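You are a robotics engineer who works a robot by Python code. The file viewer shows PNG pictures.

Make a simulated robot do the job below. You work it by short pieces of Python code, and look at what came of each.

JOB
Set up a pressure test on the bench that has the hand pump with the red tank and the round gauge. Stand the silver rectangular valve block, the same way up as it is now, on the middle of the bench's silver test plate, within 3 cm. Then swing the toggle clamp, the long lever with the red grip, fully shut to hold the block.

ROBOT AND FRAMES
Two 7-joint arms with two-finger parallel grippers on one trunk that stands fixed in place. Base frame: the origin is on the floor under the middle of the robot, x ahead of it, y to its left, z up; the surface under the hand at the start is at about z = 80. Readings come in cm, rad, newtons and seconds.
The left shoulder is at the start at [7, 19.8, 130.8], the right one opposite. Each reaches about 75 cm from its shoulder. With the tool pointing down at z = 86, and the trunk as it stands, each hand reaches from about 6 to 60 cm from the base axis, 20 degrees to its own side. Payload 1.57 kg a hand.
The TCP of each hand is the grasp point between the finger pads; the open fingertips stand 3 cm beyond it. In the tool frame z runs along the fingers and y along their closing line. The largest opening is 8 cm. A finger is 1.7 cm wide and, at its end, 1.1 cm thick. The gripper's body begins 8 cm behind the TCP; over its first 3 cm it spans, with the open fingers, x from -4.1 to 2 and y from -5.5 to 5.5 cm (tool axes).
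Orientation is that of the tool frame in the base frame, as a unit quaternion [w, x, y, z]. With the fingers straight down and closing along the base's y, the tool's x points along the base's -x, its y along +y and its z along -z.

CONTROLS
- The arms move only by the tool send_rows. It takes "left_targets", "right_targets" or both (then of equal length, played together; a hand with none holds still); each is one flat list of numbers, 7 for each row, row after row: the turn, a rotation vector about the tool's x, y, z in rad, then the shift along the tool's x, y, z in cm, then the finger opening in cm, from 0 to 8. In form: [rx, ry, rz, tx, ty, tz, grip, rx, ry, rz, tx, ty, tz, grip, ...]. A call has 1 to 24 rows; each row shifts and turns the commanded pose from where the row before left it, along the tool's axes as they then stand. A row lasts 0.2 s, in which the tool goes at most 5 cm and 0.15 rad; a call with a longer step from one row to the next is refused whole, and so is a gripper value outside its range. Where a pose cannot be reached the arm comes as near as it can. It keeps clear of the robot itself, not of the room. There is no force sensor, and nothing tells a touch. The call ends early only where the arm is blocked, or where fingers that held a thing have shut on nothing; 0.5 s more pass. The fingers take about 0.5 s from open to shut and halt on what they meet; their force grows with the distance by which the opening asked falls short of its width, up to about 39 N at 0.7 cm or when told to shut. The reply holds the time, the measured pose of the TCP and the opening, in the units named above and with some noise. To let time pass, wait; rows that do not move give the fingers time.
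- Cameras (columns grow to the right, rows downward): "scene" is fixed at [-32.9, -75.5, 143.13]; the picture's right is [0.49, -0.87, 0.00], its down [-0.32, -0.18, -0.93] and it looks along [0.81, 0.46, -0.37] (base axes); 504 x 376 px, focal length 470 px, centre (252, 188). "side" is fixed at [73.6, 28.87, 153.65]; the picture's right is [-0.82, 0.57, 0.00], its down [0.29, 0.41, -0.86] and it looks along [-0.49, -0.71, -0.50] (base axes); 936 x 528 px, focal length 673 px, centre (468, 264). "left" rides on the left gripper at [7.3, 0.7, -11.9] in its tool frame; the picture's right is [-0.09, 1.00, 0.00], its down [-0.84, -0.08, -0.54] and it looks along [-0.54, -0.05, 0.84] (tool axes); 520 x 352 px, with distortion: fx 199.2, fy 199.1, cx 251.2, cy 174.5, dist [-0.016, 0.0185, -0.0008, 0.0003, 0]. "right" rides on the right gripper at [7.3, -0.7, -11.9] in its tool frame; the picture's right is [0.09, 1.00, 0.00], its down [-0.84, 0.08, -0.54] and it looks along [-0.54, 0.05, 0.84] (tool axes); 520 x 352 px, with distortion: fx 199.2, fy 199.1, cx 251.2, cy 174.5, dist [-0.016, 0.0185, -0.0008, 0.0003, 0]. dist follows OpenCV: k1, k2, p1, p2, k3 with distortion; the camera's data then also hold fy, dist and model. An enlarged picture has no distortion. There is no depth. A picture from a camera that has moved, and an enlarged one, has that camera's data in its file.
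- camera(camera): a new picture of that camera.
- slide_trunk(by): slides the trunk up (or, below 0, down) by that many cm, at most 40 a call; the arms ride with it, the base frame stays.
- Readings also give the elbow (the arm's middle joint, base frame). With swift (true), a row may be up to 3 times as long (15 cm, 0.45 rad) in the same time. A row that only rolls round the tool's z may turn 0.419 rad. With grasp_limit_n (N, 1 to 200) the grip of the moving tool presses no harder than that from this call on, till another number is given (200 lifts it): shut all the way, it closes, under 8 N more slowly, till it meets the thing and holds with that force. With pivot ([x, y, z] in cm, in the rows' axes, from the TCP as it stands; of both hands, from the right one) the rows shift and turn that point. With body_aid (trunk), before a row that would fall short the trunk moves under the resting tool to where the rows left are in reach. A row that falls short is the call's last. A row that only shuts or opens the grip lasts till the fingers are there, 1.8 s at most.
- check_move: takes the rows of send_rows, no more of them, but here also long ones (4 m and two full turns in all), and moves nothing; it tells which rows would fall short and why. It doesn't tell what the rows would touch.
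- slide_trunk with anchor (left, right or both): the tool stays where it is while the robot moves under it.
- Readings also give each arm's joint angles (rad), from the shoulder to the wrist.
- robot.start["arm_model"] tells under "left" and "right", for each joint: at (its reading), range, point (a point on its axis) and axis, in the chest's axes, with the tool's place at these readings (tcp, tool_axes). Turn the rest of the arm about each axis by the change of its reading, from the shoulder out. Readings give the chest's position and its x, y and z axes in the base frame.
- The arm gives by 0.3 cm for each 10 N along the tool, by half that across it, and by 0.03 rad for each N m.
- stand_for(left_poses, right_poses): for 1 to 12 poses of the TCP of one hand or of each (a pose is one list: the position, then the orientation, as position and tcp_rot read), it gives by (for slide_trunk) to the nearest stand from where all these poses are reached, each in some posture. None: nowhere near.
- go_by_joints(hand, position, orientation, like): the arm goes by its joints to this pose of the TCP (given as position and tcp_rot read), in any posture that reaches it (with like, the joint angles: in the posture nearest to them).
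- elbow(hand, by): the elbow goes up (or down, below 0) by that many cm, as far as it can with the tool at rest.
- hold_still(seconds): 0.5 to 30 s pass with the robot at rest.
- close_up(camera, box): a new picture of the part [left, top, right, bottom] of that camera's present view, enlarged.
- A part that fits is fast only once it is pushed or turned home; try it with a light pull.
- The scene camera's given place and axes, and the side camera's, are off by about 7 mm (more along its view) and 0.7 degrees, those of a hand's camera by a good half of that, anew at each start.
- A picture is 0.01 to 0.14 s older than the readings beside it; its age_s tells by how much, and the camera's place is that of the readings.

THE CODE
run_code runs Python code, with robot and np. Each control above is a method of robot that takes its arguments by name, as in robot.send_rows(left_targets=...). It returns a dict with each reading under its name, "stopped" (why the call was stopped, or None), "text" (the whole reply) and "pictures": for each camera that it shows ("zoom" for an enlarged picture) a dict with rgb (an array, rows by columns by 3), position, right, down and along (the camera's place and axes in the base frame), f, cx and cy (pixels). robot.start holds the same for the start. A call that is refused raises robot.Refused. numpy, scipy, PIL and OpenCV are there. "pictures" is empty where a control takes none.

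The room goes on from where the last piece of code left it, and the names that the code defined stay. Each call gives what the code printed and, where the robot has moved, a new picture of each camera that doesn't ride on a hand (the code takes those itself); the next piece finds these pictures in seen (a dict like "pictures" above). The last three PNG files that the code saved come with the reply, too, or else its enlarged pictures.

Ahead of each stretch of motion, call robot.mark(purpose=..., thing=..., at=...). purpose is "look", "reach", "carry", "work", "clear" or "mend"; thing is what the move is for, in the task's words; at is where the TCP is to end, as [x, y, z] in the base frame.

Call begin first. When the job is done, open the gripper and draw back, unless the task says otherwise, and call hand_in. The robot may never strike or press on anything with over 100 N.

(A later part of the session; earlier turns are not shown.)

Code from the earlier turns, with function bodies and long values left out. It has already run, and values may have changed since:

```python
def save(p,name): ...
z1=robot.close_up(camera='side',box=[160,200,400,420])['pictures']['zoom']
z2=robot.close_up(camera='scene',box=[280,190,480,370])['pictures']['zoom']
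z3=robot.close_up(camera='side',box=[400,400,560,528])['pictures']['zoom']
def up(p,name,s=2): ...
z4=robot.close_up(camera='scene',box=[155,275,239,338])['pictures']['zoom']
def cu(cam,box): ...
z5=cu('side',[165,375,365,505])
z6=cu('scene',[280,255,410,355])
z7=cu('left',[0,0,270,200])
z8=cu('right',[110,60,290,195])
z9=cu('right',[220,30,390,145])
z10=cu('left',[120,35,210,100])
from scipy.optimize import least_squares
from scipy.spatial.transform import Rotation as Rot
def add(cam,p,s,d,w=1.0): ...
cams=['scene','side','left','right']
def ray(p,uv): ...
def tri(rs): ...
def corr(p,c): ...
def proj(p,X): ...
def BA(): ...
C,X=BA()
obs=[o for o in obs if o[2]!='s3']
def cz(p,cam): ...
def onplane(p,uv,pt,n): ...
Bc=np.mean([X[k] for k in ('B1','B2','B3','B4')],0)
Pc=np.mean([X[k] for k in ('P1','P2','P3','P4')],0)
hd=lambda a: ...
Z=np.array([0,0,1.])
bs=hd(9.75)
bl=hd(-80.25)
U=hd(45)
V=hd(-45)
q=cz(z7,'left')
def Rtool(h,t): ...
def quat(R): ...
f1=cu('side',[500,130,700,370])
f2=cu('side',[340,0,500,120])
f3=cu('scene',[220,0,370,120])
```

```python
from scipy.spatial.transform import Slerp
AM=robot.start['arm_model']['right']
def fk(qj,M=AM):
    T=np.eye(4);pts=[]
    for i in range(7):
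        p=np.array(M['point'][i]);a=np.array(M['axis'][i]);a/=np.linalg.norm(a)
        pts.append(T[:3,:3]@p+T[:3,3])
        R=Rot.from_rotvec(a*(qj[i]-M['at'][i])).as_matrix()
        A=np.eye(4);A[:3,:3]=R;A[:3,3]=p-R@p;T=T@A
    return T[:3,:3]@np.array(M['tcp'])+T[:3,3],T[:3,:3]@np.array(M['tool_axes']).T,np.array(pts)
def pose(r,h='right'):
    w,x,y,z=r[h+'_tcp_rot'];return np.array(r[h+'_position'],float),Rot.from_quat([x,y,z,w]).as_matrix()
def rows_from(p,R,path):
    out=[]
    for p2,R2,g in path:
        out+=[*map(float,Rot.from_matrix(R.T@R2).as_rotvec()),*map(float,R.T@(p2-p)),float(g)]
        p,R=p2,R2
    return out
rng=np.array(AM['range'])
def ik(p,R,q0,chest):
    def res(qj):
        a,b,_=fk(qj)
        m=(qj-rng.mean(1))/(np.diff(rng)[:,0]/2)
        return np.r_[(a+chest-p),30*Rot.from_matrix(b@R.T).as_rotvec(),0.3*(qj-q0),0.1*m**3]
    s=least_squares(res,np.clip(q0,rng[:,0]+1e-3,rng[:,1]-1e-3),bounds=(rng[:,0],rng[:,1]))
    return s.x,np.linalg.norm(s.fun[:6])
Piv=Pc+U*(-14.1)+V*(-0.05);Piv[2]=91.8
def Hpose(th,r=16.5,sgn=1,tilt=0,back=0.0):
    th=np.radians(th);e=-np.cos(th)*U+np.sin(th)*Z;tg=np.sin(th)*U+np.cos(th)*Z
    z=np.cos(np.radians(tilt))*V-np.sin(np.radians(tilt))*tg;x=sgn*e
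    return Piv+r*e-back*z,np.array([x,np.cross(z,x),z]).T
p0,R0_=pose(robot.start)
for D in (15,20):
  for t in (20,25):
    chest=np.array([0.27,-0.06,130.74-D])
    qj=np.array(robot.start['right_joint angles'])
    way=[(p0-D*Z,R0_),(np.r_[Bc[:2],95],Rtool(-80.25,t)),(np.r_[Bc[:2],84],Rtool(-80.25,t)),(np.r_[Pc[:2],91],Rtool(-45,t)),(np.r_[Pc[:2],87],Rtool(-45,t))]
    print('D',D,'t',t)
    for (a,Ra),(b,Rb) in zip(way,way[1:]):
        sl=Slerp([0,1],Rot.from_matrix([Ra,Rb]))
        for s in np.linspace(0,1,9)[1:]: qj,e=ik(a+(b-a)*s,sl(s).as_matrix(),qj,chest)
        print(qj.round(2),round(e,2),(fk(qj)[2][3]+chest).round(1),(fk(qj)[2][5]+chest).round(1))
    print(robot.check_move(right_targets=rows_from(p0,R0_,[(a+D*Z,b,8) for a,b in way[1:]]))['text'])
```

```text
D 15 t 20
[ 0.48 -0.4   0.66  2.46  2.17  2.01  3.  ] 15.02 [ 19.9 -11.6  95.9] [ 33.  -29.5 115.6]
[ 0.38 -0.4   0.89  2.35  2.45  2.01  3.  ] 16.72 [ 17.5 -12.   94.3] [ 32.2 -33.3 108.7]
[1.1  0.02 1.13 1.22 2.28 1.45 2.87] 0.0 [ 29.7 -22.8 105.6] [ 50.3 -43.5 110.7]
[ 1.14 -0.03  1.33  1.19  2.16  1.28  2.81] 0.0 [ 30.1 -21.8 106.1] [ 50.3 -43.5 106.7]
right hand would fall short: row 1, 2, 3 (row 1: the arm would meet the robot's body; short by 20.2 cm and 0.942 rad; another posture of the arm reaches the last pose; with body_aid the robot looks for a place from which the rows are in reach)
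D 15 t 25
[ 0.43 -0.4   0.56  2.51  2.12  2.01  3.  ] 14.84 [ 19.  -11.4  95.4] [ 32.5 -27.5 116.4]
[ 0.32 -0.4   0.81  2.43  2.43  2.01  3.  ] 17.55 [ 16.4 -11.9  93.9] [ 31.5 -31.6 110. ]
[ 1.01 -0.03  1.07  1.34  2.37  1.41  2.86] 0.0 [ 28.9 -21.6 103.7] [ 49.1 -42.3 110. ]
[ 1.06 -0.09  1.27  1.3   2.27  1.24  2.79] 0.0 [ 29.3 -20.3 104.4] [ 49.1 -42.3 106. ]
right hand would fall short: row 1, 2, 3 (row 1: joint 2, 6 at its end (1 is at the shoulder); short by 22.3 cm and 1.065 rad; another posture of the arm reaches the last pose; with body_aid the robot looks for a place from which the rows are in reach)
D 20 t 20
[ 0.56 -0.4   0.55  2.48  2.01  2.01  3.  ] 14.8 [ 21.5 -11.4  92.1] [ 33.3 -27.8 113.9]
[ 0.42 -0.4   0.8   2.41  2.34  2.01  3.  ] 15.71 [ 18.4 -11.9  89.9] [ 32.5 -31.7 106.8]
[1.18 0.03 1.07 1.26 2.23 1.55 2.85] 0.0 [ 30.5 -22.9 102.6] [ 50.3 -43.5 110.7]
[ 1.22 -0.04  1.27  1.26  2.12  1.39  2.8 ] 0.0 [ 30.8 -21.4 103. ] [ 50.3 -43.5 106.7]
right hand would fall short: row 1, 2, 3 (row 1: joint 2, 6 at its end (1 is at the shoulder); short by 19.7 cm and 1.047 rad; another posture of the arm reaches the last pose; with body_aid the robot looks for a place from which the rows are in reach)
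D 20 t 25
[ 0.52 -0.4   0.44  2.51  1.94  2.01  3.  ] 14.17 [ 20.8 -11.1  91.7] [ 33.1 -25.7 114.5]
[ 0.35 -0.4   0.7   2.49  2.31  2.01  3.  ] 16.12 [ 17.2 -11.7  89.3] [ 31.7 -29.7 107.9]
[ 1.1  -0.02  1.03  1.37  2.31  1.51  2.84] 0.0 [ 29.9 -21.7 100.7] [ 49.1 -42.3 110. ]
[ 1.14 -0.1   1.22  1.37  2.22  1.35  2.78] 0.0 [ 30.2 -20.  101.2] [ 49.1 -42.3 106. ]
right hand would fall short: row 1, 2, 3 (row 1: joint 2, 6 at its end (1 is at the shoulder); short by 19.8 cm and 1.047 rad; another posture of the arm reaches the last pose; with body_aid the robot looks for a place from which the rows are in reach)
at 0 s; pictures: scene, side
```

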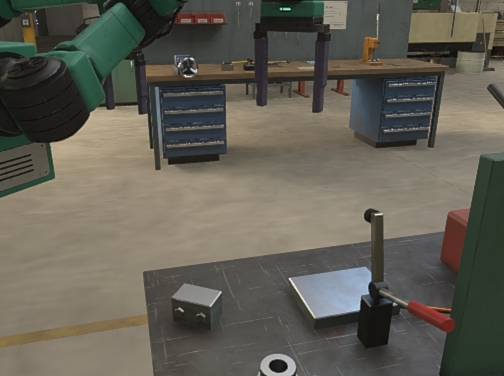

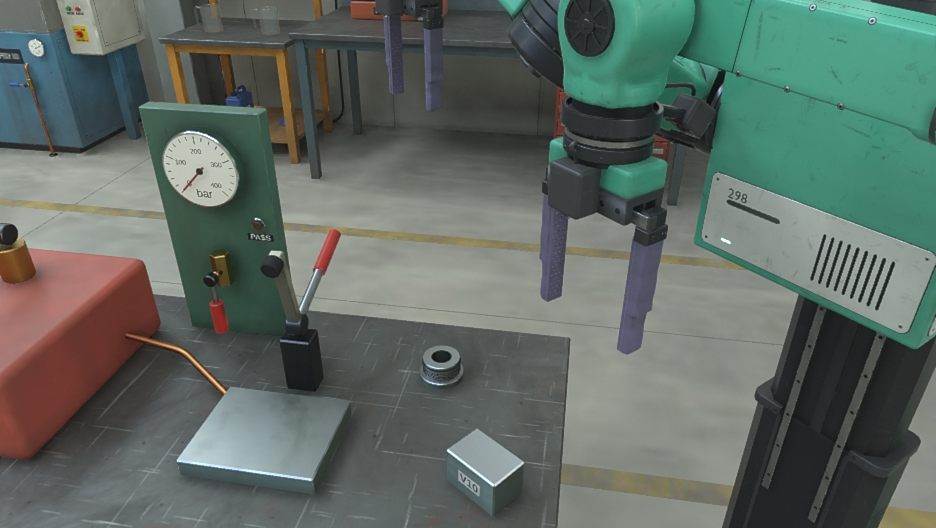

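```python
import time
def ik2(p,R,q0,chest,w=0.3):
    def res(qj):
        a,b,_=fk(qj)
        m=(qj-rng.mean(1))/(np.diff(rng)[:,0]/2)
        return np.r_[(a+chest-p),30*Rot.from_matrix(b@R.T).as_rotvec(),w*m**3]
    s=least_squares(res,np.clip(q0,rng[:,0]+1e-3,rng[:,1]-1e-3),bounds=(rng[:,0],rng[:,1]),max_nfev=60)
    return s.x,np.linalg.norm(s.fun[:6])
FL=np.diag([-1,-1,1.])
rs=np.random.RandomState(0)
def sols(p,R,D,n=10):
    chest=np.array([0.27,-0.06,130.74-D]);out=[]
    for i in range(n):
        qj,e=ik2(p,R,rs.uniform(rng[:,0],rng[:,1])*0.8,chest)
        if e<0.1 and all(np.abs(qj-o).max()>0.4 for o in out): out.append(qj)
    for o in out: print('    ',o.round(2),'elbow',(fk(o)[2][3]+chest).round(0))
for D in (0,15):
  for nm,p,R in [('pick',np.r_[Bc[:2],84],Rtool(-80.25,20)),('pickF',np.r_[Bc[:2],84],Rtool(-80.25,20)@FL)]:
    print(D,nm);sols(p,R,D)
D=15
for nm,p,R in [('place',np.r_[Pc[:2],87],Rtool(-45,20)),('h0',*Hpose(17.5)),('h1',*Hpose(95))]:
    print(D,nm);sols(p,R,D)
```

```text
0 pick
     [-0.21  0.18 -0.4   1.78 -0.25 -1.61  1.82] elbow [  4. -23. 106.]
     [ 0.06  0.69 -0.88  1.88  0.21 -1.61  2.31] elbow [ 10. -34. 110.]
     [-0.25 -0.1   0.13  1.92  2.75  1.54 -1.91] elbow [  3. -18. 106.]
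     [ 1.03  0.87 -1.78  1.67 -2.29  1.28 -0.67] elbow [ 22. -37. 121.]
0 pickF
     [ 0.4   0.88 -1.31  1.93  0.44 -1.51 -0.58] elbow [ 15. -37. 115.]
     [-0.13  0.41 -0.58  1.82 -0.05 -1.64 -1.11] elbow [  6. -28. 107.]
     [-0.26 -0.12  0.15  1.92  2.73  1.53  1.21] elbow [  3. -17. 106.]
15 pick
     [-0.15 -0.19  0.13  2.37  2.59  2.01 -2.19] elbow [  6. -15.  91.]
     [ 0.84  1.14 -1.41  2.41  0.84 -1.77  2.67] elbow [ 17. -41. 108.]
     [-0.12 -0.16 -0.24  2.14 -0.59 -2.01  1.36] elbow [  7. -15.  91.]
     [ 1.43  1.1  -1.8   2.06 -2.03  1.56 -0.71] elbow [ 20. -41. 113.]
15 pickF
     [ 1.34  1.11 -1.69  2.06 -2.06  1.59  2.41] elbow [ 20. -41. 112.]
     [-0.15 -0.22  0.13  2.37  2.56  1.99  0.93] elbow [  6. -15.  91.]
     [ 1.11  1.16 -1.68  2.42  0.9  -1.69 -0.42] elbow [ 18. -42. 110.]
15 place
     [ 0.94  0.96 -0.94  1.19  0.93 -1.31  0.95] elbow [ 21. -39. 108.]
     [ 1.36  1.   -1.52  0.75 -1.75  1.1  -2.55] elbow [ 23. -39. 113.]
     [ 1.02  0.09  0.74  0.83 -0.64 -1.37  0.19] elbow [ 29. -24. 105.]
     [ 0.74  0.71 -0.4   1.11  0.55 -1.46  0.76] elbow [ 22. -35. 103.]
     [-1.15  2.4   0.34  1.22  1.95 -0.69  1.06] elbow [ 25. -36. 121.]
15 h0
     [-0.23  0.38  0.95  1.4  -1.15  0.15 -0.32] elbow [  3. -31.  94.]
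     [ 2.63  1.11  2.41  1.7   2.69  1.2  -1.99] elbow [ 13. -43. 123.]
     [-0.74  0.73  0.86  1.39 -1.94 -0.17  1.07] elbow [ -3. -38. 102.]
     [-0.79  0.73  0.97  1.68  2.78  0.22  2.64] elbow [ -4. -38. 103.]
     [ 0.25  1.86 -1.46  1.43 -0.85 -1.02  1.33] elbow [  6. -45. 120.]
15 h1
     [ 0.51  1.88 -1.12  1.91 -0.39 -1.02 -0.88] elbow [  5. -44. 121.]
     [ 0.7  -0.23  0.91  1.97 -0.09 -0.69  2.47] elbow [ 24. -16.  98.]
     [ 0.69 -0.22  1.26  1.89 -2.69  0.68 -1.21] elbow [ 24. -17.  97.]
at 0 s; pictures: none, as the robot has not moved
```

```python
def follow(way,qj,D,names=None):
    chest=np.array([0.27,-0.06,130.74-D])
    for _ in range(6): qj,e=ik(*way[0],qj,chest)
    print('  ',qj.round(2),round(e,2),(fk(qj)[2][3]+chest).round(1),(fk(qj)[2][5]+chest).round(1))
    for (a,Ra),(b,Rb) in zip(way,way[1:]):
        sl=Slerp([0,1],Rot.from_matrix([Ra,Rb]))
        for s in np.linspace(0,1,6)[1:]: qj,e=ik(a+(b-a)*s,sl(s).as_matrix(),qj,chest)
        print('  ',qj.round(2),round(e,2),(fk(qj)[2][3]+chest).round(1),(fk(qj)[2][5]+chest).round(1))
for D,t in ((0,20),(0,25),(0,30),(0,35),(6,25)):
    print(D,t)
    Rg=Rtool(-80.25,t);pg=np.r_[Bc[:2],84]
    follow([(pg-9*Rg[:,2],Rg),(pg,Rg),(np.r_[Pc[:2],91],Rtool(-45,t)),(np.r_[Pc[:2],87],Rtool(-45,t)),Hpose(17.5,tilt=15,back=8),Hpose(17.5,tilt=15),Hpose(55,tilt=15),Hpose(95,tilt=15),Hpose(95,tilt=15,back=9)],np.array([0.06,0.69,-0.88,1.88,0.21,-1.61,2.31]),D)
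```

```text
0 20
   [ 0.09  0.66 -0.83  2.16  0.25 -1.93  2.32] 0.0 [ 10.7 -33.5 110.1] [ 32.2 -13.7 112.2]
   [ 0.04  0.67 -0.86  1.88  0.2  -1.61  2.29] 0.0 [  9.6 -33.7 110. ] [ 32.7 -16.7 103.7]
   [ 0.81  0.69 -0.83  0.79  0.77 -1.06  0.84] 0.02 [ 23.1 -34.2 118. ] [ 50.3 -43.5 110.7]
   [ 0.97  0.54 -1.22  0.38  1.1  -0.83  0.74] 0.14 [ 26.3 -30.3 118.7] [ 50.1 -43.4 106.8]
   [ 0.32  1.69 -1.7   1.54 -0.72 -1.09  1.21] 0.0 [  6.5 -44.9 131. ] [ 16.  -48.2 103.9]
   [ 0.35  1.48 -1.6   1.09 -0.78 -0.82  1.29] 0.0 [  8.6 -44.4 126.1] [ 21.  -54.1 102. ]
   [ 0.44  1.62 -1.45  1.53 -0.43 -1.07  0.12] 0.0 [  7.9 -44.9 129.6] [ 27.5 -47.7 108.4]
   [ 0.59  1.33 -1.38  1.5  -0.43 -1.38 -0.86] 0.0 [ 12.2 -43.4 124. ] [ 35.9 -39.3 107.8]
   [ 0.49  1.37 -1.39  1.83 -0.46 -1.68 -0.88] 0.0 [ 11.  -43.7 124.3] [ 31.3 -31.5 107.6]
0 25
   [ 0.1   0.59 -0.9   2.1   0.13 -1.98  2.33] 0.0 [ 11.  -31.8 109.1] [ 31.8 -11.3 111.2]
   [ 0.05  0.62 -0.89  1.83  0.1  -1.67  2.3 ] 0.0 [  9.8 -32.5 109.3] [ 32.4 -15.  103. ]
   [ 0.71  0.75 -0.81  0.94  0.67 -1.02  0.96] 0.01 [ 21.2 -35.3 117.1] [ 49.1 -42.3 110. ]
   [ 0.76  0.62 -0.88  0.66  0.68 -0.87  0.91] 0.0 [ 23.2 -32.5 116.5] [ 49.1 -42.3 106. ]
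   [-0.04  1.7  -1.39  1.55 -0.69 -1.11  1.24] 0.0 [  7.5 -44.9 131.3] [ 16.  -48.2 103.9]
   [ 0.07  1.47 -1.28  1.08 -0.81 -0.8   1.27] 0.0 [  8.1 -44.4 125.8] [ 21.  -54.1 102. ]
   [ 0.15  1.63 -1.17  1.54 -0.42 -1.07  0.14] 0.0 [  8.2 -44.9 129.9] [ 27.5 -47.7 108.4]
   [ 0.37  1.3  -1.11  1.49 -0.49 -1.35 -0.91] 0.0 [ 11.4 -43.2 122.8] [ 35.9 -39.3 107.8]
   [ 0.26  1.34 -1.13  1.82 -0.5  -1.66 -0.93] 0.0 [ 10.2 -43.5 123.3] [ 31.3 -31.5 107.6]
0 30
   [ 0.32  0.66 -1.18  2.07  0.26 -2.01  2.54] 0.0 [ 14.7 -33.1 111. ] [ 31.4  -9.  110. ]
   [ 0.25  0.7  -1.18  1.82  0.2  -1.7   2.5 ] 0.0 [ 13.2 -34.  111. ] [ 32.2 -13.4 102.2]
   [ 0.74  0.87 -1.07  1.06  0.68 -0.91  1.19] 0.01 [ 20.1 -37.2 118.4] [ 47.9 -41.1 109.2]
   [ 0.74  0.74 -1.11  0.83  0.67 -0.79  1.16] 0.0 [ 21.5 -34.8 116.8] [ 47.9 -41.1 105.2]
   [ 0.17  1.69 -1.58  1.54 -0.71 -1.1   1.22] 0.0 [  6.9 -44.9 131.1] [ 16.  -48.2 103.9]
   [ 0.24  1.48 -1.47  1.09 -0.79 -0.81  1.28] 0.0 [  8.4 -44.4 126. ] [ 21.  -54.1 102. ]
   [ 0.33  1.62 -1.34  1.54 -0.43 -1.07  0.12] 0.0 [  8.  -44.9 129.7] [ 27.5 -47.7 108.4]
   [ 0.5   1.32 -1.27  1.5  -0.45 -1.37 -0.88] 0.0 [ 11.9 -43.3 123.6] [ 35.9 -39.3 107.8]
   [ 0.4   1.36 -1.29  1.83 -0.47 -1.68 -0.9 ] 0.0 [ 10.7 -43.7 123.9] [ 31.3 -31.5 107.6]
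0 35
   [ 0.6   0.68 -1.51  2.04  0.44 -2.01  2.77] 0.0 [ 19.2 -33.3 113.5] [ 31.   -6.8 108.6]
   [ 0.52  0.73 -1.52  1.8   0.34 -1.72  2.7 ] 0.0 [ 17.2 -34.4 113.2] [ 31.9 -11.9 101.2]
   [ 0.88  0.96 -1.44  1.14  0.64 -0.8   1.47] 0.01 [ 20.  -38.6 120.5] [ 46.8 -40.1 108.2]
   [ 0.82  0.83 -1.44  0.93  0.62 -0.69  1.47] 0.0 [ 21.1 -36.3 118.2] [ 46.8 -40.1 104.2]
   [ 0.44  1.69 -1.81  1.54 -0.73 -1.08  1.2 ] 0.0 [  6.2 -44.9 130.9] [ 16.  -48.2 103.9]
   [ 0.45  1.48 -1.71  1.09 -0.77 -0.82  1.29] 0.0 [  8.8 -44.4 126.2] [ 21.  -54.1 102. ]
   [ 0.54  1.62 -1.55  1.53 -0.43 -1.07  0.11] 0.0 [  7.8 -44.9 129.6] [ 27.5 -47.7 108.4]
   [ 0.67  1.34 -1.47  1.51 -0.41 -1.38 -0.85] 0.0 [ 12.4 -43.5 124.4] [ 35.9 -39.3 107.8]
   [ 0.57  1.37 -1.48  1.83 -0.44 -1.69 -0.87] 0.0 [ 11.3 -43.7 124.5] [ 31.3 -31.5 107.6]
6 25
   [ 0.67  0.9  -1.33  2.35  0.68 -2.    2.73] 0.0 [ 18.5 -37.7 111.4] [ 31.8 -11.3 111.2]
   [ 0.57  0.95 -1.42  2.12  0.52 -1.7   2.65] 0.0 [ 16.4 -38.5 111. ] [ 32.4 -15.  103. ]
   [ 0.97  1.01 -1.25  1.21  0.94 -1.06  1.13] 0.01 [ 20.3 -39.5 116.7] [ 49.1 -42.3 110. ]
   [ 0.92  0.92 -1.27  1.07  0.92 -0.96  1.13] 0.0 [ 21.1 -38.1 115.1] [ 49.1 -42.3 106. ]
   [ 0.45  1.91 -1.74  1.74 -0.74 -1.01  1.14] 0.0 [  4.  -44.2 129.9] [ 16.  -48.2 103.9]
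   [ 0.46  1.7  -1.62  1.33 -0.76 -0.79  1.19] 0.0 [  6.6 -44.9 125.2] [ 21.  -54.1 102. ]
   [ 0.45  1.8  -1.38  1.71 -0.36 -1.04  0.03] 0.0 [  6.1 -44.7 127.8] [ 27.5 -47.7 108.4]
   [ 0.54  1.47 -1.21  1.68 -0.38 -1.38 -0.99] 0.0 [ 10.5 -44.4 120.9] [ 35.9 -39.3 107.8]
   [ 0.47  1.51 -1.25  2.01 -0.4  -1.68 -0.99] 0.0 [  9.6 -44.6 121.6] [ 31.3 -31.5 107.6]
at 0 s; pictures: none, as the robot has not moved
```

```python
chest=np.array([0.27,-0.06,130.74])
TL=25
Rg=Rtool(-80.25,TL);pg=np.r_[Bc[:2],83.7]-0.45*bl
ppre=pg+11*Z-2.5*bl
qj=np.array([0.3,0.8,-1.1,2.1,0.3,-1.9,2.4])
for _ in range(2): qj,e=ik(ppre,Rg,qj,chest)
qpre=qj;print(ppre,qpre,e)
q0=np.array(robot.start['right_joint angles'])
for s in np.linspace(0,1,11):
    a,b,pts=fk(q0+(qpre-q0)*s);print(round(s,1),(a+chest).round(1),b[:,2].round(2),'wrist',(pts[5]+chest).round(0),'elbow',(pts[3]+chest).round(0))
```

```text
[ 33.44  -20.886  94.7  ] [ 0.282  0.76  -1.032  2.216  0.36  -2.006  2.487] 0.0008768941300977272
0.0 [ 29.5 -44.9 131.4] [ 0. -0. -1.] wrist [ 29. -45. 152.] elbow [ 29. -17. 142.]
0.1 [ 20.1 -54.  135.7] [-0.34 -0.44 -0.83] wrist [ 27. -45. 153.] elbow [ 31. -19. 139.]
0.2 [ 12.7 -56.8 147.1] [-0.67 -0.66 -0.34] wrist [ 27. -43. 154.] elbow [ 32. -21. 135.]
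0.3 [ 12.  -52.2 161.3] [-0.75 -0.6   0.29] wrist [ 28. -40. 155.] elbow [ 32. -23. 131.]
0.4 [ 20.  -41.5 171.9] [-0.49 -0.29  0.82] wrist [ 30. -35. 155.] elbow [ 31. -25. 127.]
0.5 [ 34.  -28.3 173.2] [0.01 0.1  0.99] wrist [ 34. -30. 152.] elbow [ 30. -27. 123.]
0.6 [ 48.4 -16.5 162.9] [0.53 0.42 0.73] wrist [ 37. -25. 148.] elbow [ 28. -28. 120.]
0.7 [ 57.1  -9.5 143.7] [0.83 0.53 0.15] wrist [ 40. -21. 140.] elbow [ 25. -30. 117.]
0.8 [ 56.5  -8.7 121.7] [ 0.79  0.38 -0.48] wrist [ 40. -17. 132.] elbow [ 22. -32. 114.]
0.9 [ 47.3 -13.3 103.9] [ 0.47  0.02 -0.88] wrist [ 37. -14. 122.] elbow [ 18. -34. 113.]
1.0 [ 33.4 -20.9  94.7] [ 0.07 -0.42 -0.91] wrist [ 32. -12. 114.] elbow [ 14. -35. 112.]
at 0 s; pictures: none, as the robot has not moved
```

```python
for t in (20,25,30):
  Rg=Rtool(-80.25,t)@FL;Rp=Rtool(-45,t)@FL
  for sg,tl in ((1,25),(-1,25)):
    print(t,sg,tl)
    way=[(p0,R0_),(ppre,Rg),(pg,Rg),(pg+7*Z,Rg),(np.r_[Pc[:2],91],Rp),(np.r_[Pc[:2],86.5],Rp),(np.r_[Pc[:2],86.5]-12*Rp[:,2],Rp),Hpose(17.5,sgn=sg,tilt=tl,back=8),Hpose(17.5,sgn=sg,tilt=tl),Hpose(55,sgn=sg,tilt=tl),Hpose(95,sgn=sg,tilt=tl),Hpose(95,sgn=sg,tilt=tl,back=9)]
    follow(way,q0,0)
    print(robot.check_move(right_targets=rows_from(p0,R0_,[(a,b,8) for a,b in way[1:]]))['text'])
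```

```text
01] 0.0 [  3.7 -12.1 107.1] [ 32.2 -13.8 114.4]
   [-0.26 -0.19  0.17  1.92  2.69  1.5   1.18] 0.0 [  3.3 -15.6 106.3] [ 32.7 -16.3 103.4]
   [-0.25 -0.16  0.13  2.15  2.68  1.74  1.12] 0.0 [  3.5 -16.1 106.2] [ 32.7 -16.3 110.4]
   [0.8  0.33 0.78 0.67 2.77 1.12 0.06] 0.02 [ 24.9 -29.7 116.2] [ 50.3 -43.5 110.7]
   [ 1.03  0.33  1.67  0.39  1.88  0.79 -0.03] 0.28 [ 26.3 -30.6 118.9] [ 50.  -43.3 106.3]
   [1.25 0.55 0.36 0.03 2.86 1.09 0.24] 5.63 [ 27.4 -33.8 126.7] [ 53.3 -43.5 116.8]
   [ 0.51  0.92  2.57  0.03  2.86  0.38 -0.26] 17.18 [ 11.7 -40.5 117.5] [ 24.2 -65.  107. ]
   [ 0.59  0.87  2.57  0.03  2.86  0.24 -0.32] 10.16 [ 13.4 -39.8 117. ] [ 27.3 -63.4 106.6]
   [ 0.7   0.66  1.57  0.03  2.86 -0.58  0.03] 12.27 [ 18.6 -37.3 117.1] [ 38.9 -52.3 102. ]
   [ 0.82  0.4   1.54  0.03  2.86 -1.08 -0.73] 8.85 [ 23.  -32.1 115.9] [ 47.  -40.1 101. ]
   [ 0.77  0.22  1.57  0.03  2.86 -1.35 -0.75] 12.71 [ 23.5 -28.  113.8] [ 47.5 -31.   97.1]
right hand would fall short: row 1, 2, 3, 4, 7, 8, 9, 10, 11 (row 1: joint 3 at its end (1 is at the shoulder); short by 19.1 cm and 0.768 rad; another posture of the arm reaches the last pose; with body_aid the robot looks for a place from which the rows are in reach)
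20 -1 25
   [ 2.06 -0.22  1.22  1.86  0.96  1.82  1.33] 0.0 [ 28.4 -16.8 143.5] [ 29.9 -45.1 152.2]
   [-0.26 -0.32  0.07  2.29  2.5   1.81  1.01] 0.0 [  3.7 -12.1 107.1] [ 32.2 -13.8 114.4]
   [-0.26 -0.19  0.17  1.92  2.69  1.5   1.18] 0.0 [  3.3 -15.6 106.3] [ 32.7 -16.3 103.4]
   [-0.25 -0.16  0.13  2.15  2.68  1.74  1.12] 0.0 [  3.5 -16.1 106.2] [ 32.7 -16.3 110.4]
   [0.8  0.33 0.78 0.67 2.77 1.12 0.06] 0.02 [ 24.9 -29.7 116.2] [ 50.3 -43.5 110.7]
   [ 1.03  0.33  1.67  0.39  1.88  0.79 -0.03] 0.28 [ 26.3 -30.6 118.9] [ 50.  -43.3 106.3]
   [1.25 0.55 0.36 0.03 2.86 1.09 0.24] 5.63 [ 27.4 -33.8 126.7] [ 53.3 -43.5 116.8]
   [ 0.3   0.94  0.31  0.03  2.86 -0.56 -0.93] 15.21 [ 13.7 -40.5 118.2] [ 18.7 -60.   96.9]
   [ 0.52  0.96  0.    0.03  2.86 -0.32 -0.81] 8.02 [ 16.6 -40.2 119.7] [ 24.2 -60.4  99.9]
   [ 0.68  0.68  1.49  0.03  2.86 -0.57 -3.  ] 12.3 [ 18.2 -37.6 117.2] [ 37.8 -52.7 101.3]
   [ 1.54 -0.16  2.28  1.69  1.18 -0.82 -2.83] 0.0 [ 31.9 -18.  128.4] [ 39.2 -37.8 107.5]
   [ 1.66 -0.38  2.47  1.98  1.3  -0.95 -2.82] 0.0 [ 30.9 -12.  130.7] [ 36.1 -29.3 107.1]
right hand would fall short: row 1, 2, 3, 4, 7, 8, 9 (row 1: joint 3 at its end (1 is at the shoulder); short by 19.1 cm and 0.768 rad; another posture of the arm reaches the last pose; with body_aid the robot looks for a place from which the rows are in reach)
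25 1 25
   [ 2.06 -0.22  1.22  1.86  0.96  1.82  1.33] 0.0 [ 28.4 -16.8 143.5] [ 29.9 -45.1 152.2]
   [-0.28 -0.31 -0.01  2.28  2.41  1.78  1.06] 0.0 [  3.1 -12.3 107.1] [ 31.9 -12.1 113.7]
   [-0.27 -0.17  0.1   1.91  2.59  1.49  1.26] 0.0 [  3.1 -15.9 106.3] [ 32.4 -14.6 102.7]
   [-0.27 -0.14  0.06  2.15  2.59  1.72  1.17] 0.0 [  3.1 -16.4 106.2] [ 32.4 -14.6 109.7]
   [0.69 0.28 0.73 0.84 2.84 1.1  0.07] 0.01 [ 23.5 -28.4 113.9] [ 49.1 -42.3 110. ]
   [0.79 0.3  0.95 0.55 2.62 0.86 0.05] 0.0 [ 24.6 -29.3 115.7] [ 49.1 -42.3 105.5]
   [ 0.63 -0.07  0.92  1.48  2.66  1.38 -0.15] 0.0 [ 23.1 -20.2 111.5] [ 45.5 -38.7 116.4]
   [ 2.97  1.26  2.2   1.84  2.86  0.95 -2.32] 1.1 [  9.5 -44.3 135.9] [ 17.3 -48.9 107.9]
   [ 2.97  1.55  2.44  1.39  2.86  0.66 -2.58] 0.59 [  8.8 -44.8 129.1] [ 22.2 -54.5 104.8]
   [ 2.75  1.35  2.57  1.68  2.86  1.08 -3.  ] 8.13 [ 10.6 -44.5 133.7] [ 22.9 -50.1 107.6]
   [ 2.31  0.81  2.57  1.82  2.86  1.24 -3.  ] 20.08 [ 20.4 -38.9 140.1] [ 22.5 -50.8 113.3]
   [ 2.32  0.79  2.57  2.11  2.86  1.52 -3.  ] 21.94 [ 20.7 -38.5 140.4] [ 18.4 -44.5 111.7]
right hand would fall short: row 1, 2, 3, 4, 7, 8, 9, 10, 11 (row 1: the arm would meet the robot's body; short by 20.1 cm and 0.803 rad; another posture of the arm reaches the last pose; with body_aid the robot looks for a place from which the rows are in reach)
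25 -1 25
   [ 2.06 -0.22  1.22  1.86  0.96  1.82  1.33] 0.0 [ 28.4 -16.8 143.5] [ 29.9 -45.1 152.2]
   [-0.28 -0.31 -0.01  2.28  2.41  1.78  1.06] 0.0 [  3.1 -12.3 107.1] [ 31.9 -12.1 113.7]
   [-0.27 -0.17  0.1   1.91  2.59  1.49  1.26] 0.0 [  3.1 -15.9 106.3] [ 32.4 -14.6 102.7]
   [-0.27 -0.14  0.06  2.15  2.59  1.72  1.17] 0.0 [  3.1 -16.4 106.2] [ 32.4 -14.6 109.7]
   [0.69 0.28 0.73 0.84 2.84 1.1  0.07] 0.01 [ 23.5 -28.4 113.9] [ 49.1 -42.3 110. ]
   [0.79 0.3  0.95 0.55 2.62 0.86 0.05] 0.0 [ 24.6 -29.3 115.7] [ 49.1 -42.3 105.5]
   [ 0.63 -0.07  0.92  1.48  2.66  1.38 -0.15] 0.0 [ 23.1 -20.2 111.5] [ 45.5 -38.7 116.4]
   [-1.15  0.9   0.76  1.82  2.86  0.63 -0.19] 1.79 [ -5.1 -40.5 123.2] [ 17.9 -48.1 106.5]
   [-1.13  1.48  0.37  1.4   2.86  0.62  0.42] 0.55 [  7.  -44.8 128. ] [ 22.2 -54.4 104.8]
   [-0.31  0.6   0.65  1.72  2.79  0.84 -1.54] 0.0 [  3.2 -35.4 111.4] [ 30.3 -46.6 110.4]
   [ 0.01  0.57  0.18  1.67  2.19  1.13 -1.84] 0.0 [  9.9 -33.7 110.1] [ 39.2 -37.8 107.5]
   [-0.15  0.43  0.11  1.96  2.06  1.29 -1.9 ] 0.0 [  6.4 -30.4 108. ] [ 36.1 -29.3 107.1]
right hand would fall short: row 1, 2, 3, 4, 7, 8, 9, 11 (row 1: the arm would meet the robot's body; short by 20.1 cm and 0.803 rad; another posture of the arm reaches the last pose; with body_aid the robot looks for a place from which the rows are in reach)
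30 1 25
   [ 2.06 -0.22  1.22  1.86  0.96  1.82  1.33] 0.0 [ 28.4 -16.8 143.5] [ 29.9 -45.1 152.2]
   [-0.29 -0.27 -0.08  2.26  2.33  1.77  1.13] 0.0 [  2.7 -12.9 107. ] [ 31.7 -10.5 112.9]
   [-0.27 -0.15  0.03  1.89  2.5   1.48  1.34] 0.0 [  3.  -16.2 106.2] [ 32.1 -13.  101.9]
   [-0.28 -0.13 -0.01  2.13  2.5   1.7   1.23] 0.0 [  2.9 -16.6 106.2] [ 32.1 -13.  108.9]
   [0.6  0.23 0.72 0.96 2.86 1.04 0.08] 0.01 [ 22.3 -27.2 112.3] [ 47.9 -41.1 109.2]
   [0.68 0.22 0.91 0.73 2.71 0.83 0.03] 0.0 [ 23.4 -27.3 113.4] [ 47.9 -41.1 104.7]
   [ 0.51 -0.11  0.87  1.58  2.73  1.31 -0.12] 0.0 [ 20.9 -19.1 109.9] [ 43.7 -36.9 115.1]
   [ 2.97  1.26  2.2   1.84  2.86  0.95 -2.32] 1.1 [  9.5 -44.3 135.9] [ 17.3 -48.9 107.9]
   [ 2.97  1.55  2.44  1.39  2.86  0.66 -2.58] 0.59 [  8.8 -44.8 129.1] [ 22.2 -54.5 104.8]
   [ 2.75  1.35  2.57  1.68  2.86  1.08 -3.  ] 8.13 [ 10.6 -44.5 133.7] [ 22.9 -50.1 107.6]
   [ 2.31  0.81  2.57  1.82  2.86  1.24 -3.  ] 20.08 [ 20.4 -38.9 140.1] [ 22.5 -50.8 113.3]
   [ 2.32  0.79  2.57  2.11  2.86  1.52 -3.  ] 21.94 [ 20.7 -38.5 140.4] [ 18.4 -44.5 111.7]
right hand would fall short: row 1, 2, 3, 4, 7, 8, 9, 10, 11 (row 1: the arm would meet the robot's body; short by 21.0 cm and 0.855 rad; another posture of the arm reaches the last pose; with body_aid the robot looks for a place from which the rows are in reach)
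30 -1 25
   [ 2.06 -0.22  1.22  1.86  0.96  1.82  1.33] 0.0 [ 28.4 -16.8 143.5] [ 29.9 -45.1 152.2]
   [-0.29 -0.27 -0.08  2.26  2.33  1.77  1.13] 0.0 [  2.7 -12.9 107. ] [ 31.7 -10.5 112.9]
   [-0.27 -0.15  0.03  1.89  2.5   1.48  1.34] 0.0 [  3.  -16.2 106.2] [ 32.1 -13.  101.9]
   [-0.28 -0.13 -0.01  2.13  2.5   1.7   1.23] 0.0 [  2.9 -16.6 106.2] [ 32.1 -13.  108.9]
   [0.6  0.23 0.72 0.96 2.86 1.04 0.08] 0.01 [ 22.3 -27.2 112.3] [ 47.9 -41.1 109.2]
   [0.68 0.22 0.91 0.73 2.71 0.83 0.03] 0.0 [ 23.4 -27.3 113.4] [ 47.9 -41.1 104.7]
   [ 0.51 -0.11  0.87  1.58  2.73  1.31 -0.12] 0.0 [ 20.9 -19.1 109.9] [ 43.7 -36.9 115.1]
   [-1.15  0.9   0.76  1.82  2.86  0.63 -0.19] 1.79 [ -5.1 -40.5 123.2] [ 17.9 -48.1 106.5]
   [-1.13  1.48  0.37  1.4   2.86  0.62  0.42] 0.55 [  7.  -44.8 128. ] [ 22.2 -54.4 104.8]
   [-0.31  0.6   0.65  1.72  2.79  0.84 -1.54] 0.0 [  3.2 -35.4 111.4] [ 30.3 -46.6 110.4]
   [ 0.01  0.57  0.18  1.67  2.19  1.13 -1.84] 0.0 [  9.9 -33.7 110.1] [ 39.2 -37.8 107.5]
   [-0.15  0.43  0.11  1.96  2.06  1.29 -1.9 ] 0.0 [  6.4 -30.4 108. ] [ 36.1 -29.3 107.1]
right hand would fall short: row 1, 2, 3, 4, 7, 8, 9, 10, 11 (row 1: the arm would meet the robot's body; short by 21.0 cm and 0.855 rad; another posture of the arm reaches the last pose; with body_aid the robot looks for a place from which the rows are in reach)
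at 0 s; pictures: scene, side
```

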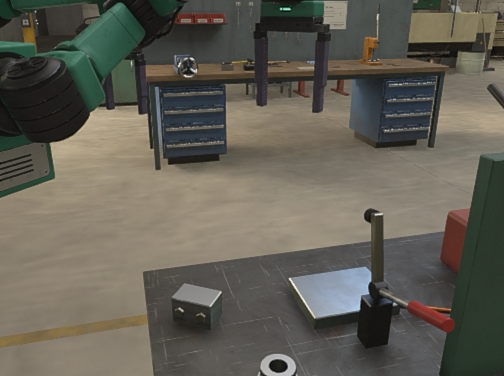

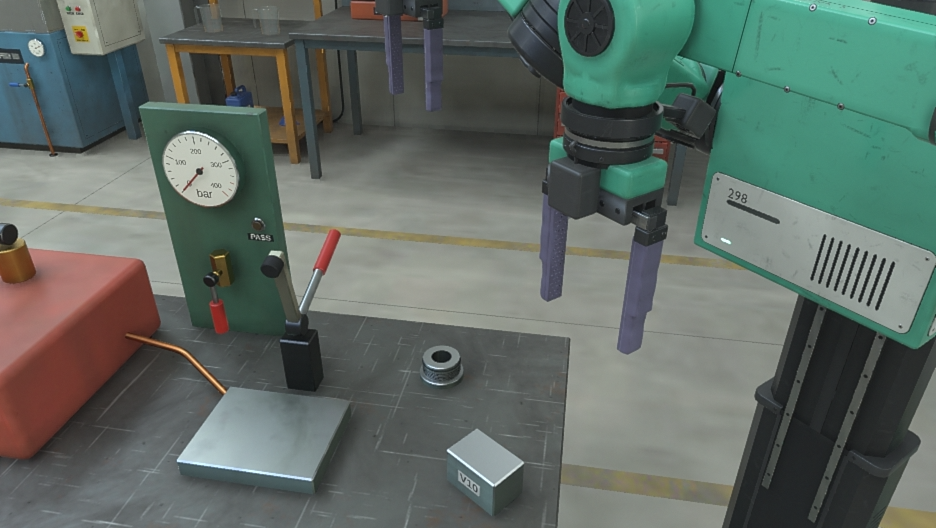

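```python
def ikfix(p,R,q0_,j,val):
    def res(qj):
        a,b,_=fk(qj)
        return np.r_[(a+chest-p),30*Rot.from_matrix(b@R.T).as_rotvec(),10*(qj[j]-val)]
    s=least_squares(res,np.clip(q0_,rng[:,0]+1e-3,rng[:,1]-1e-3),bounds=(rng[:,0],rng[:,1]),max_nfev=40)
    return s.x,np.linalg.norm(s.fun)
def dev(qa,qb):
    P=np.array([fk(qa+(qb-qa)*s)[0] for s in np.linspace(0,1,21)])
    d=P[-1]-P[0];t=np.clip((P-P[0])@d/(d@d),0,1)
    return np.linalg.norm(P-P[0]-t[:,None]*d,axis=1).max(),P[:,2].max()+chest[2]
for fl in (0,1):
  for nm,p,R in (('pre',ppre,Rtool(-80.25,25)),('mid',np.array([36,-30,103.]),Rtool(-50,25)),('far',np.array([42,-35,100.]),Rtool(-30,45))):
    R=R@FL if fl else R
    qj=np.array([0.0,0.5,-0.7,2.1,0.1,-1.9,2.2-3.14*fl])
    for v in (-0.2,0.2,0.6,1.0,1.4,1.8):
        qj,e=ikfix(p,R,qj,0,v)
        if e<0.3: print(fl,nm,qj.round(2),np.round(dev(q0,qj),1))
```

```text
0 pre [-0.2  -0.06 -0.41  2.02 -0.59 -1.91  1.62] [ 34.6 159.6]
0 pre [ 0.6   0.9  -1.35  2.26  0.58 -1.9   2.69] [ 52.4 177.3]
0 pre [ 1.    0.95 -1.75  2.28  0.76 -1.76  2.85] [ 58.9 179. ]
0 pre [ 1.4   0.89 -2.14  2.3   0.91 -1.58  2.99] [ 64.7 178.5]
0 mid [-0.19  0.78 -0.25  2.47  0.26 -1.9   1.49] [ 34.3 165.6]
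0 far [-0.2   1.48 -0.61  2.27  0.02 -1.12  1.87] [ 39.4 169.4]
0 far [ 0.2   1.52 -1.03  2.27  0.02 -1.11  1.92] [ 44.7 172.4]
0 far [ 0.6   1.53 -1.44  2.27  0.02 -1.1   1.94] [ 49.9 174.2]
0 far [ 1.    1.53 -1.84  2.27  0.02 -1.1   1.95] [ 54.7 174.7]
0 far [ 1.4   1.53 -2.25  2.27  0.03 -1.1   1.97] [ 59.1 173.9]
1 pre [-0.2  -0.06 -0.41  2.02 -0.59 -1.91 -1.53] [ 34.6 159.6]
1 pre [ 0.6   0.9  -1.35  2.26  0.58 -1.9  -0.45] [ 52.4 177.2]
1 pre [ 1.    0.95 -1.75  2.28  0.76 -1.76 -0.29] [ 58.9 179. ]
1 pre [ 1.4   0.89 -2.14  2.3   0.91 -1.58 -0.15] [ 64.7 178.5]
1 pre [ 1.8   0.67 -2.54  2.32  1.08 -1.3   0.  ] [ 70.2 175.7]
1 mid [-0.19  0.78 -0.25  2.47  0.26 -1.9  -1.65] [ 34.3 165.6]
1 far [-0.2   1.48 -0.61  2.27  0.02 -1.12 -1.27] [ 39.4 169.4]
1 far [ 0.2   1.52 -1.03  2.27  0.02 -1.11 -1.23] [ 44.7 172.4]
1 far [ 0.6   1.53 -1.44  2.27  0.02 -1.1  -1.21] [ 49.9 174.2]
1 far [ 1.    1.53 -1.84  2.27  0.02 -1.1  -1.19] [ 54.7 174.7]
1 far [ 1.4   1.53 -2.25  2.27  0.03 -1.1  -1.18] [ 59.1 173.9]
at 0 s; pictures: none, as the robot has not moved
```

```python
Rg=Rtool(-80.25,25);ppre=pg+11*Z-1.5*bl
robot.mark(purpose='reach',thing='silver rectangular valve block',at=[float(v) for v in pg])
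try:
    r=robot.go_by_joints(hand='right',position=[float(v) for v in ppre],orientation=quat(Rg),like=[0.5,0.88,-1.25,2.25,0.52,-1.92,2.62])
    print(r['text'])
    h1=robot.camera(camera='right')['pictures']['right'];up(h1,'h1.png')
except robot.Refused as e: print('refused',e)
```

```text
clock: 7.3
left_position: [38.98, -3.11, 124.57]
left_tcp_rot: [0.0, -0.002, 1.0, 0.001]
left_grip_width: 8.02
left_joint angles: [2.047, 0.312, -1.529, 1.798, 2.054, -1.646, 1.518]
left_elbow: [28.85, 24.84, 142.42]
right_position: [33.57, -21.79, 94.75]
right_tcp_rot: [0.165, 0.629, 0.747, -0.141]
right_grip_width: 7.98
right_joint angles: [0.559, 0.925, -1.304, 2.267, 0.567, -1.897, 2.66]
right_elbow: [16.6, -38.2, 116.93]
trunk travel left (down, up): [-88.1, 5.9]
chest position: [0.24, -0.04, 130.74]
chest axes: [[1.0, 0.0, -0.0022], [0.0, 1.0, 0.0008], [0.0022, -0.0008, 1.0]]
at 7 s; pictures: scene, side, h1.png
```

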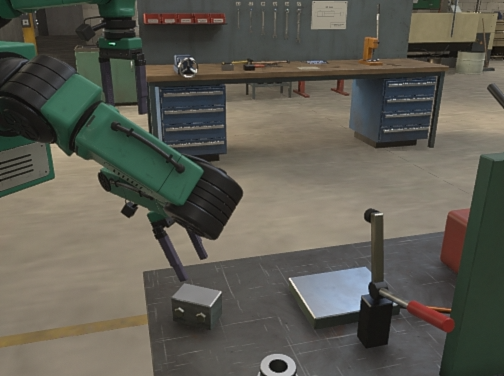

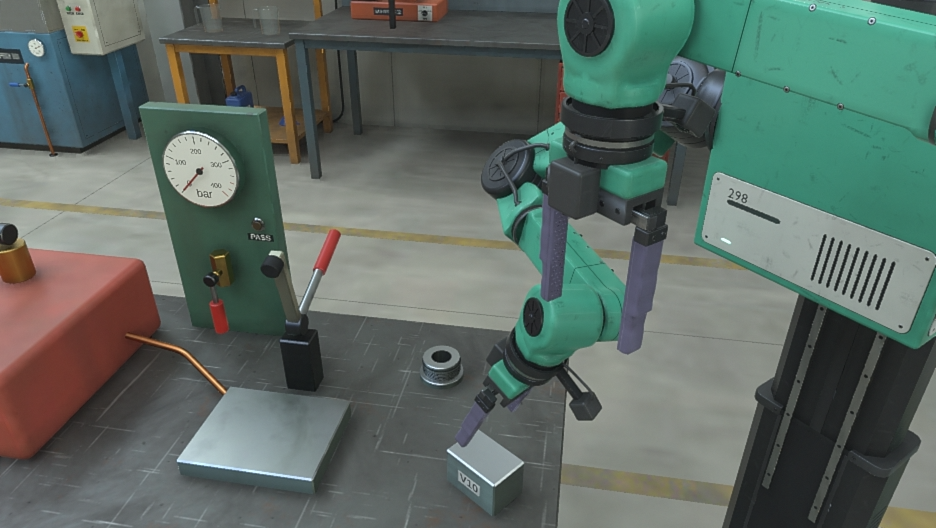

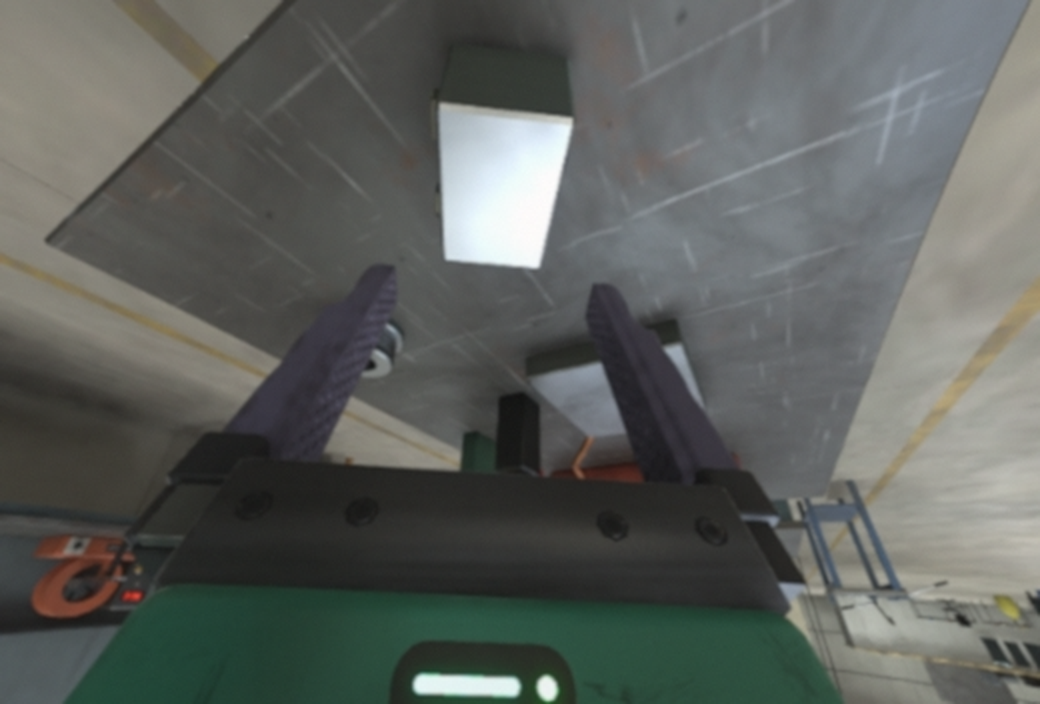

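```python
rpre=r
a1=cu('right',[170,10,330,170]);up(a1,'a1.png')
a2=cu('scene',[140,240,250,335]);up(a2,'a2.png')
a3=cu('side',[420,380,580,520]);save(a3,'a3.png')
p,R=pose(r)
for nm,a,cam,s in (('a1',a1,'right',2),('a2',a2,'scene',2),('a3',a3,'side',1)):
    q=cz(a,cam)
    print(nm,{k:(proj(q,X[k])*s).round(0).tolist() for k in ('B1','B2','B3','B4')})
    print([(x,y,(proj(q,p+R@np.array([x,y,3]))*s).round(0).tolist()) for x in (-.85,.85) for y in (-4,4)])
```

```text
a1 {'B1': [412.0, 526.0], 'B2': [403.0, 200.0], 'B3': [692.0, 233.0], 'B4': [614.0, 545.0]}
[(-0.85, -4, [302.0, 619.0]), (-0.85, 4, [717.0, 654.0]), (0.85, -4, [298.0, 533.0]), (0.85, 4, [737.0, 573.0])]
a2 {'B1': [621.0, 522.0], 'B2': [323.0, 453.0], 'B3': [422.0, 342.0], 'B4': [707.0, 404.0]}
[(-0.85, -4, [434.0, 284.0]), (-0.85, 4, [573.0, 133.0]), (0.85, -4, [381.0, 297.0]), (0.85, 4, [523.0, 147.0])]
a3 {'B1': [380.0, 183.0], 'B2': [554.0, 307.0], 'B3': [445.0, 394.0], 'B4': [272.0, 261.0]}
[(-0.85, -4, [493.0, 84.0]), (-0.85, 4, [332.0, 199.0]), (0.85, -4, [525.0, 121.0]), (0.85, 4, [365.0, 238.0])]
at 7 s; pictures: a1.png, a2.png, a3.png
```

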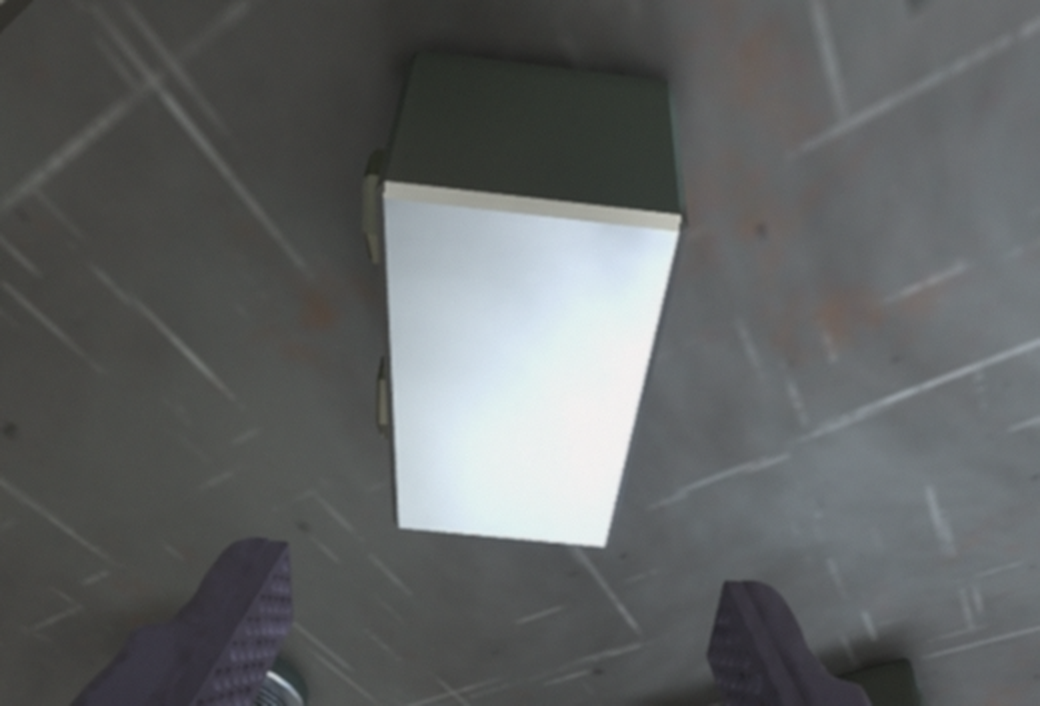

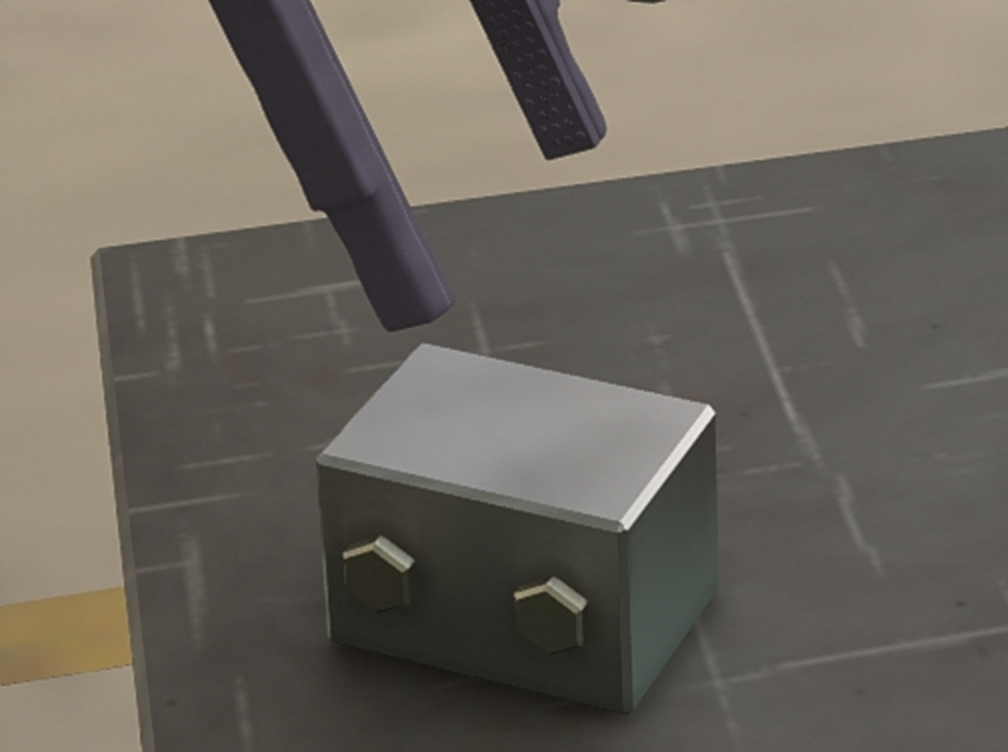

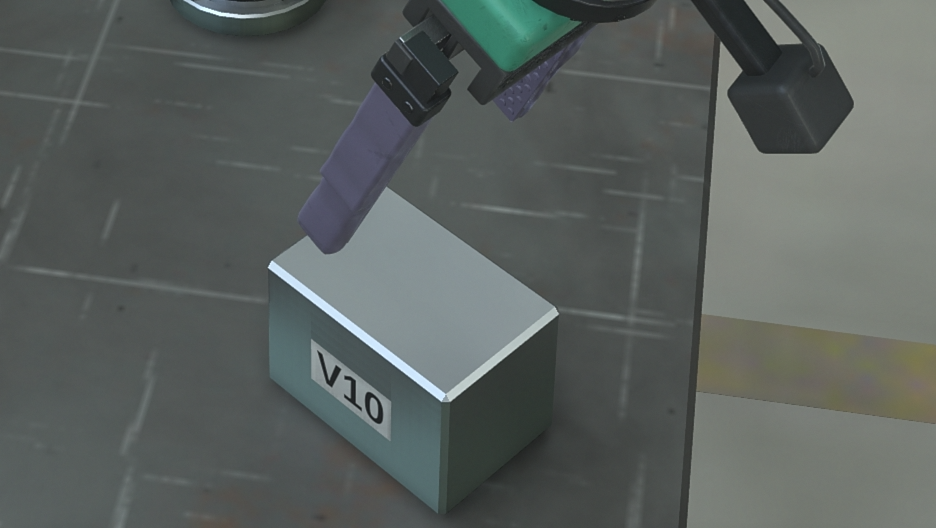

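```python
known={}
def ft(tag,p,R):
    for x in (-1,1):
        for y in (-1,1): known[f'{tag}{x:+d}{y:+d}']=p+R@np.array([0.75*x,4*y,3])
ft('a',*pose(rpre));ft('s',*pose(robot.start));ft('l',*pose(robot.start,'left'))
add('right',a1,2,{'B1':(399,527),'B2':(386,198),'B3':(677,231),'B4':(605,546),'s2':(761,230),'s5':(10,430),'s4':(598,672),'a+1-1':(288,542),'a+1+1':(725,582),'a-1-1':(293,622),'a-1+1':(708,655)})
add('scene',a2,2,{'a+1+1':(547,160),'a-1+1':(592,148),'a-1-1':(453,303),'T':(95,252)})
add('side',a3,1,{'a+1-1':(514,121)})
add('side',f2,1,{'s-1-1':(352,416),'s+1-1':(397,407)},0.6)
add('scene',f3,2,{'s+1+1':(299,668),'s-1+1':(329,657)},0.6)
add('side',f1,1,{'l-1-1':(353,377),'l+1-1':(383,365)},0.6)
def BA():
    names=sorted({o[2] for o in obs}-set(known))
    X0=np.array([tri([ray(o[1],o[3]) for o in obs if o[2]==n]) for n in names])
    def res(x):
        C=x[:24].reshape(4,6);X=x[24:].reshape(-1,3);r=[];cache={}
        for cam,p,k,uv,w in obs:
            if id(p) not in cache: cache[id(p)]=corr(p,C[cams.index(cam)])
            q=cache[id(p)];Xk=known[k] if k in known else X[names.index(k)]
            z=(Xk-q['position'])@q['along']
            r+=list((proj(q,Xk)-uv)/p['f']*z/0.08*w)
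        for i in range(4):
            s=1 if i<2 else 0.55
            r+=list(C[i,:3]/(np.array([.4,.4,.7])*s))+list(C[i,3:]/(0.008*s))
        return np.array(r)
    sol=least_squares(res,np.r_[np.zeros(24),X0.ravel()],loss='soft_l1',f_scale=2,max_nfev=25)
    C=sol.x[:24].reshape(4,6);X=dict(zip(names,sol.x[24:].reshape(-1,3)))
    r=res(sol.x)
    for i,o in enumerate(obs):
        if np.linalg.norm(r[2*i:2*i+2])>1.5: print(o[0],o[2],r[2*i:2*i+2].round(1))
    return dict(zip(cams,C)),X
C,X=BA()
for k,v in C.items():print(k,v)
for k,v in X.items():print(k,v.round(2))
Bc=np.mean([X[k] for k in ('B1','B2','B3','B4')],0);Pc=np.mean([X[k] for k in ('P1','P2','P3','P4')],0);print(Bc,Pc)
for a,b in [('B1','B2'),('B2','B3'),('B4','B3'),('B1','B4'),('P1','P2'),('P2','P3'),('P4','P3'),('P1','P4'),('tip','gs')]:
    d=X[b]-X[a];print(a,b,np.linalg.norm(d).round(2),np.degrees(np.arctan2(d[1],d[0])).round(1),np.degrees(np.arcsin(d[2]/np.linalg.norm(d))).round(1))
```

```text
left P2 [-0.5  2. ]
left T [ 0.9 -2.1]
side P1 [0.3 1.5]
right s5 [131.   42.7]
scene a-1-1 [-0.7 -1.6]
scene [-0.627  0.193  0.149 -0.002 -0.002 -0.002]
side [-0.025 -0.171  0.386 -0.001  0.007 -0.002]
left [ 0.209 -0.28  -0.473  0.002  0.002  0.004]
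right [ 0.094  0.26  -0.268 -0.005  0.008  0.001]
A [ 47.41 -55.71 106.55]
B1 [ 31.74 -28.1   85.85]
B2 [ 30.31 -19.62  85.9 ]
B2b [ 30.21 -19.46  79.93]
B3 [ 35.76 -18.68  85.92]
B3b [ 35.79 -18.57  79.95]
B4 [ 37.23 -27.12  85.87]
B4b [ 37.38 -27.17  79.9 ]
H [ 44.29 -57.12  91.94]
P1 [ 42.69 -46.63  82.79]
P1b [ 42.59 -46.67  79.97]
P2 [ 53.64 -35.69  82.75]
P2b [ 53.72 -35.52  79.93]
P3 [ 67.55 -49.46  82.75]
P4 [ 56.59 -60.58  82.72]
R [ 25.47 -46.86  83.82]
T [42.32 -0.32 79.73]
gs [ 37.56 -65.52  95.41]
s1 [ 40.24 -15.7   79.92]
s2 [ 39.35 -20.99  79.96]
s4 [ 41.66 -40.67  79.85]
s5 [ 28.39 -35.38  79.76]
tip [ 31.59 -71.71  98.09]
[ 33.761 -23.38   85.887] [ 55.12  -48.09   82.752]
B1 B2 8.6 99.6 0.3
B2 B3 5.54 9.8 0.1
B4 B3 8.56 99.9 0.3
B1 B4 5.57 10.1 0.2
P1 P2 15.48 45.0 -0.1
P2 P3 19.58 -44.7 0.0
P4 P3 15.61 45.4 0.1
P1 P4 19.69 -45.1 -0.2
tip gs 9.01 46.0 -17.3
at 7 s; pictures: none, as the robot has not moved
```

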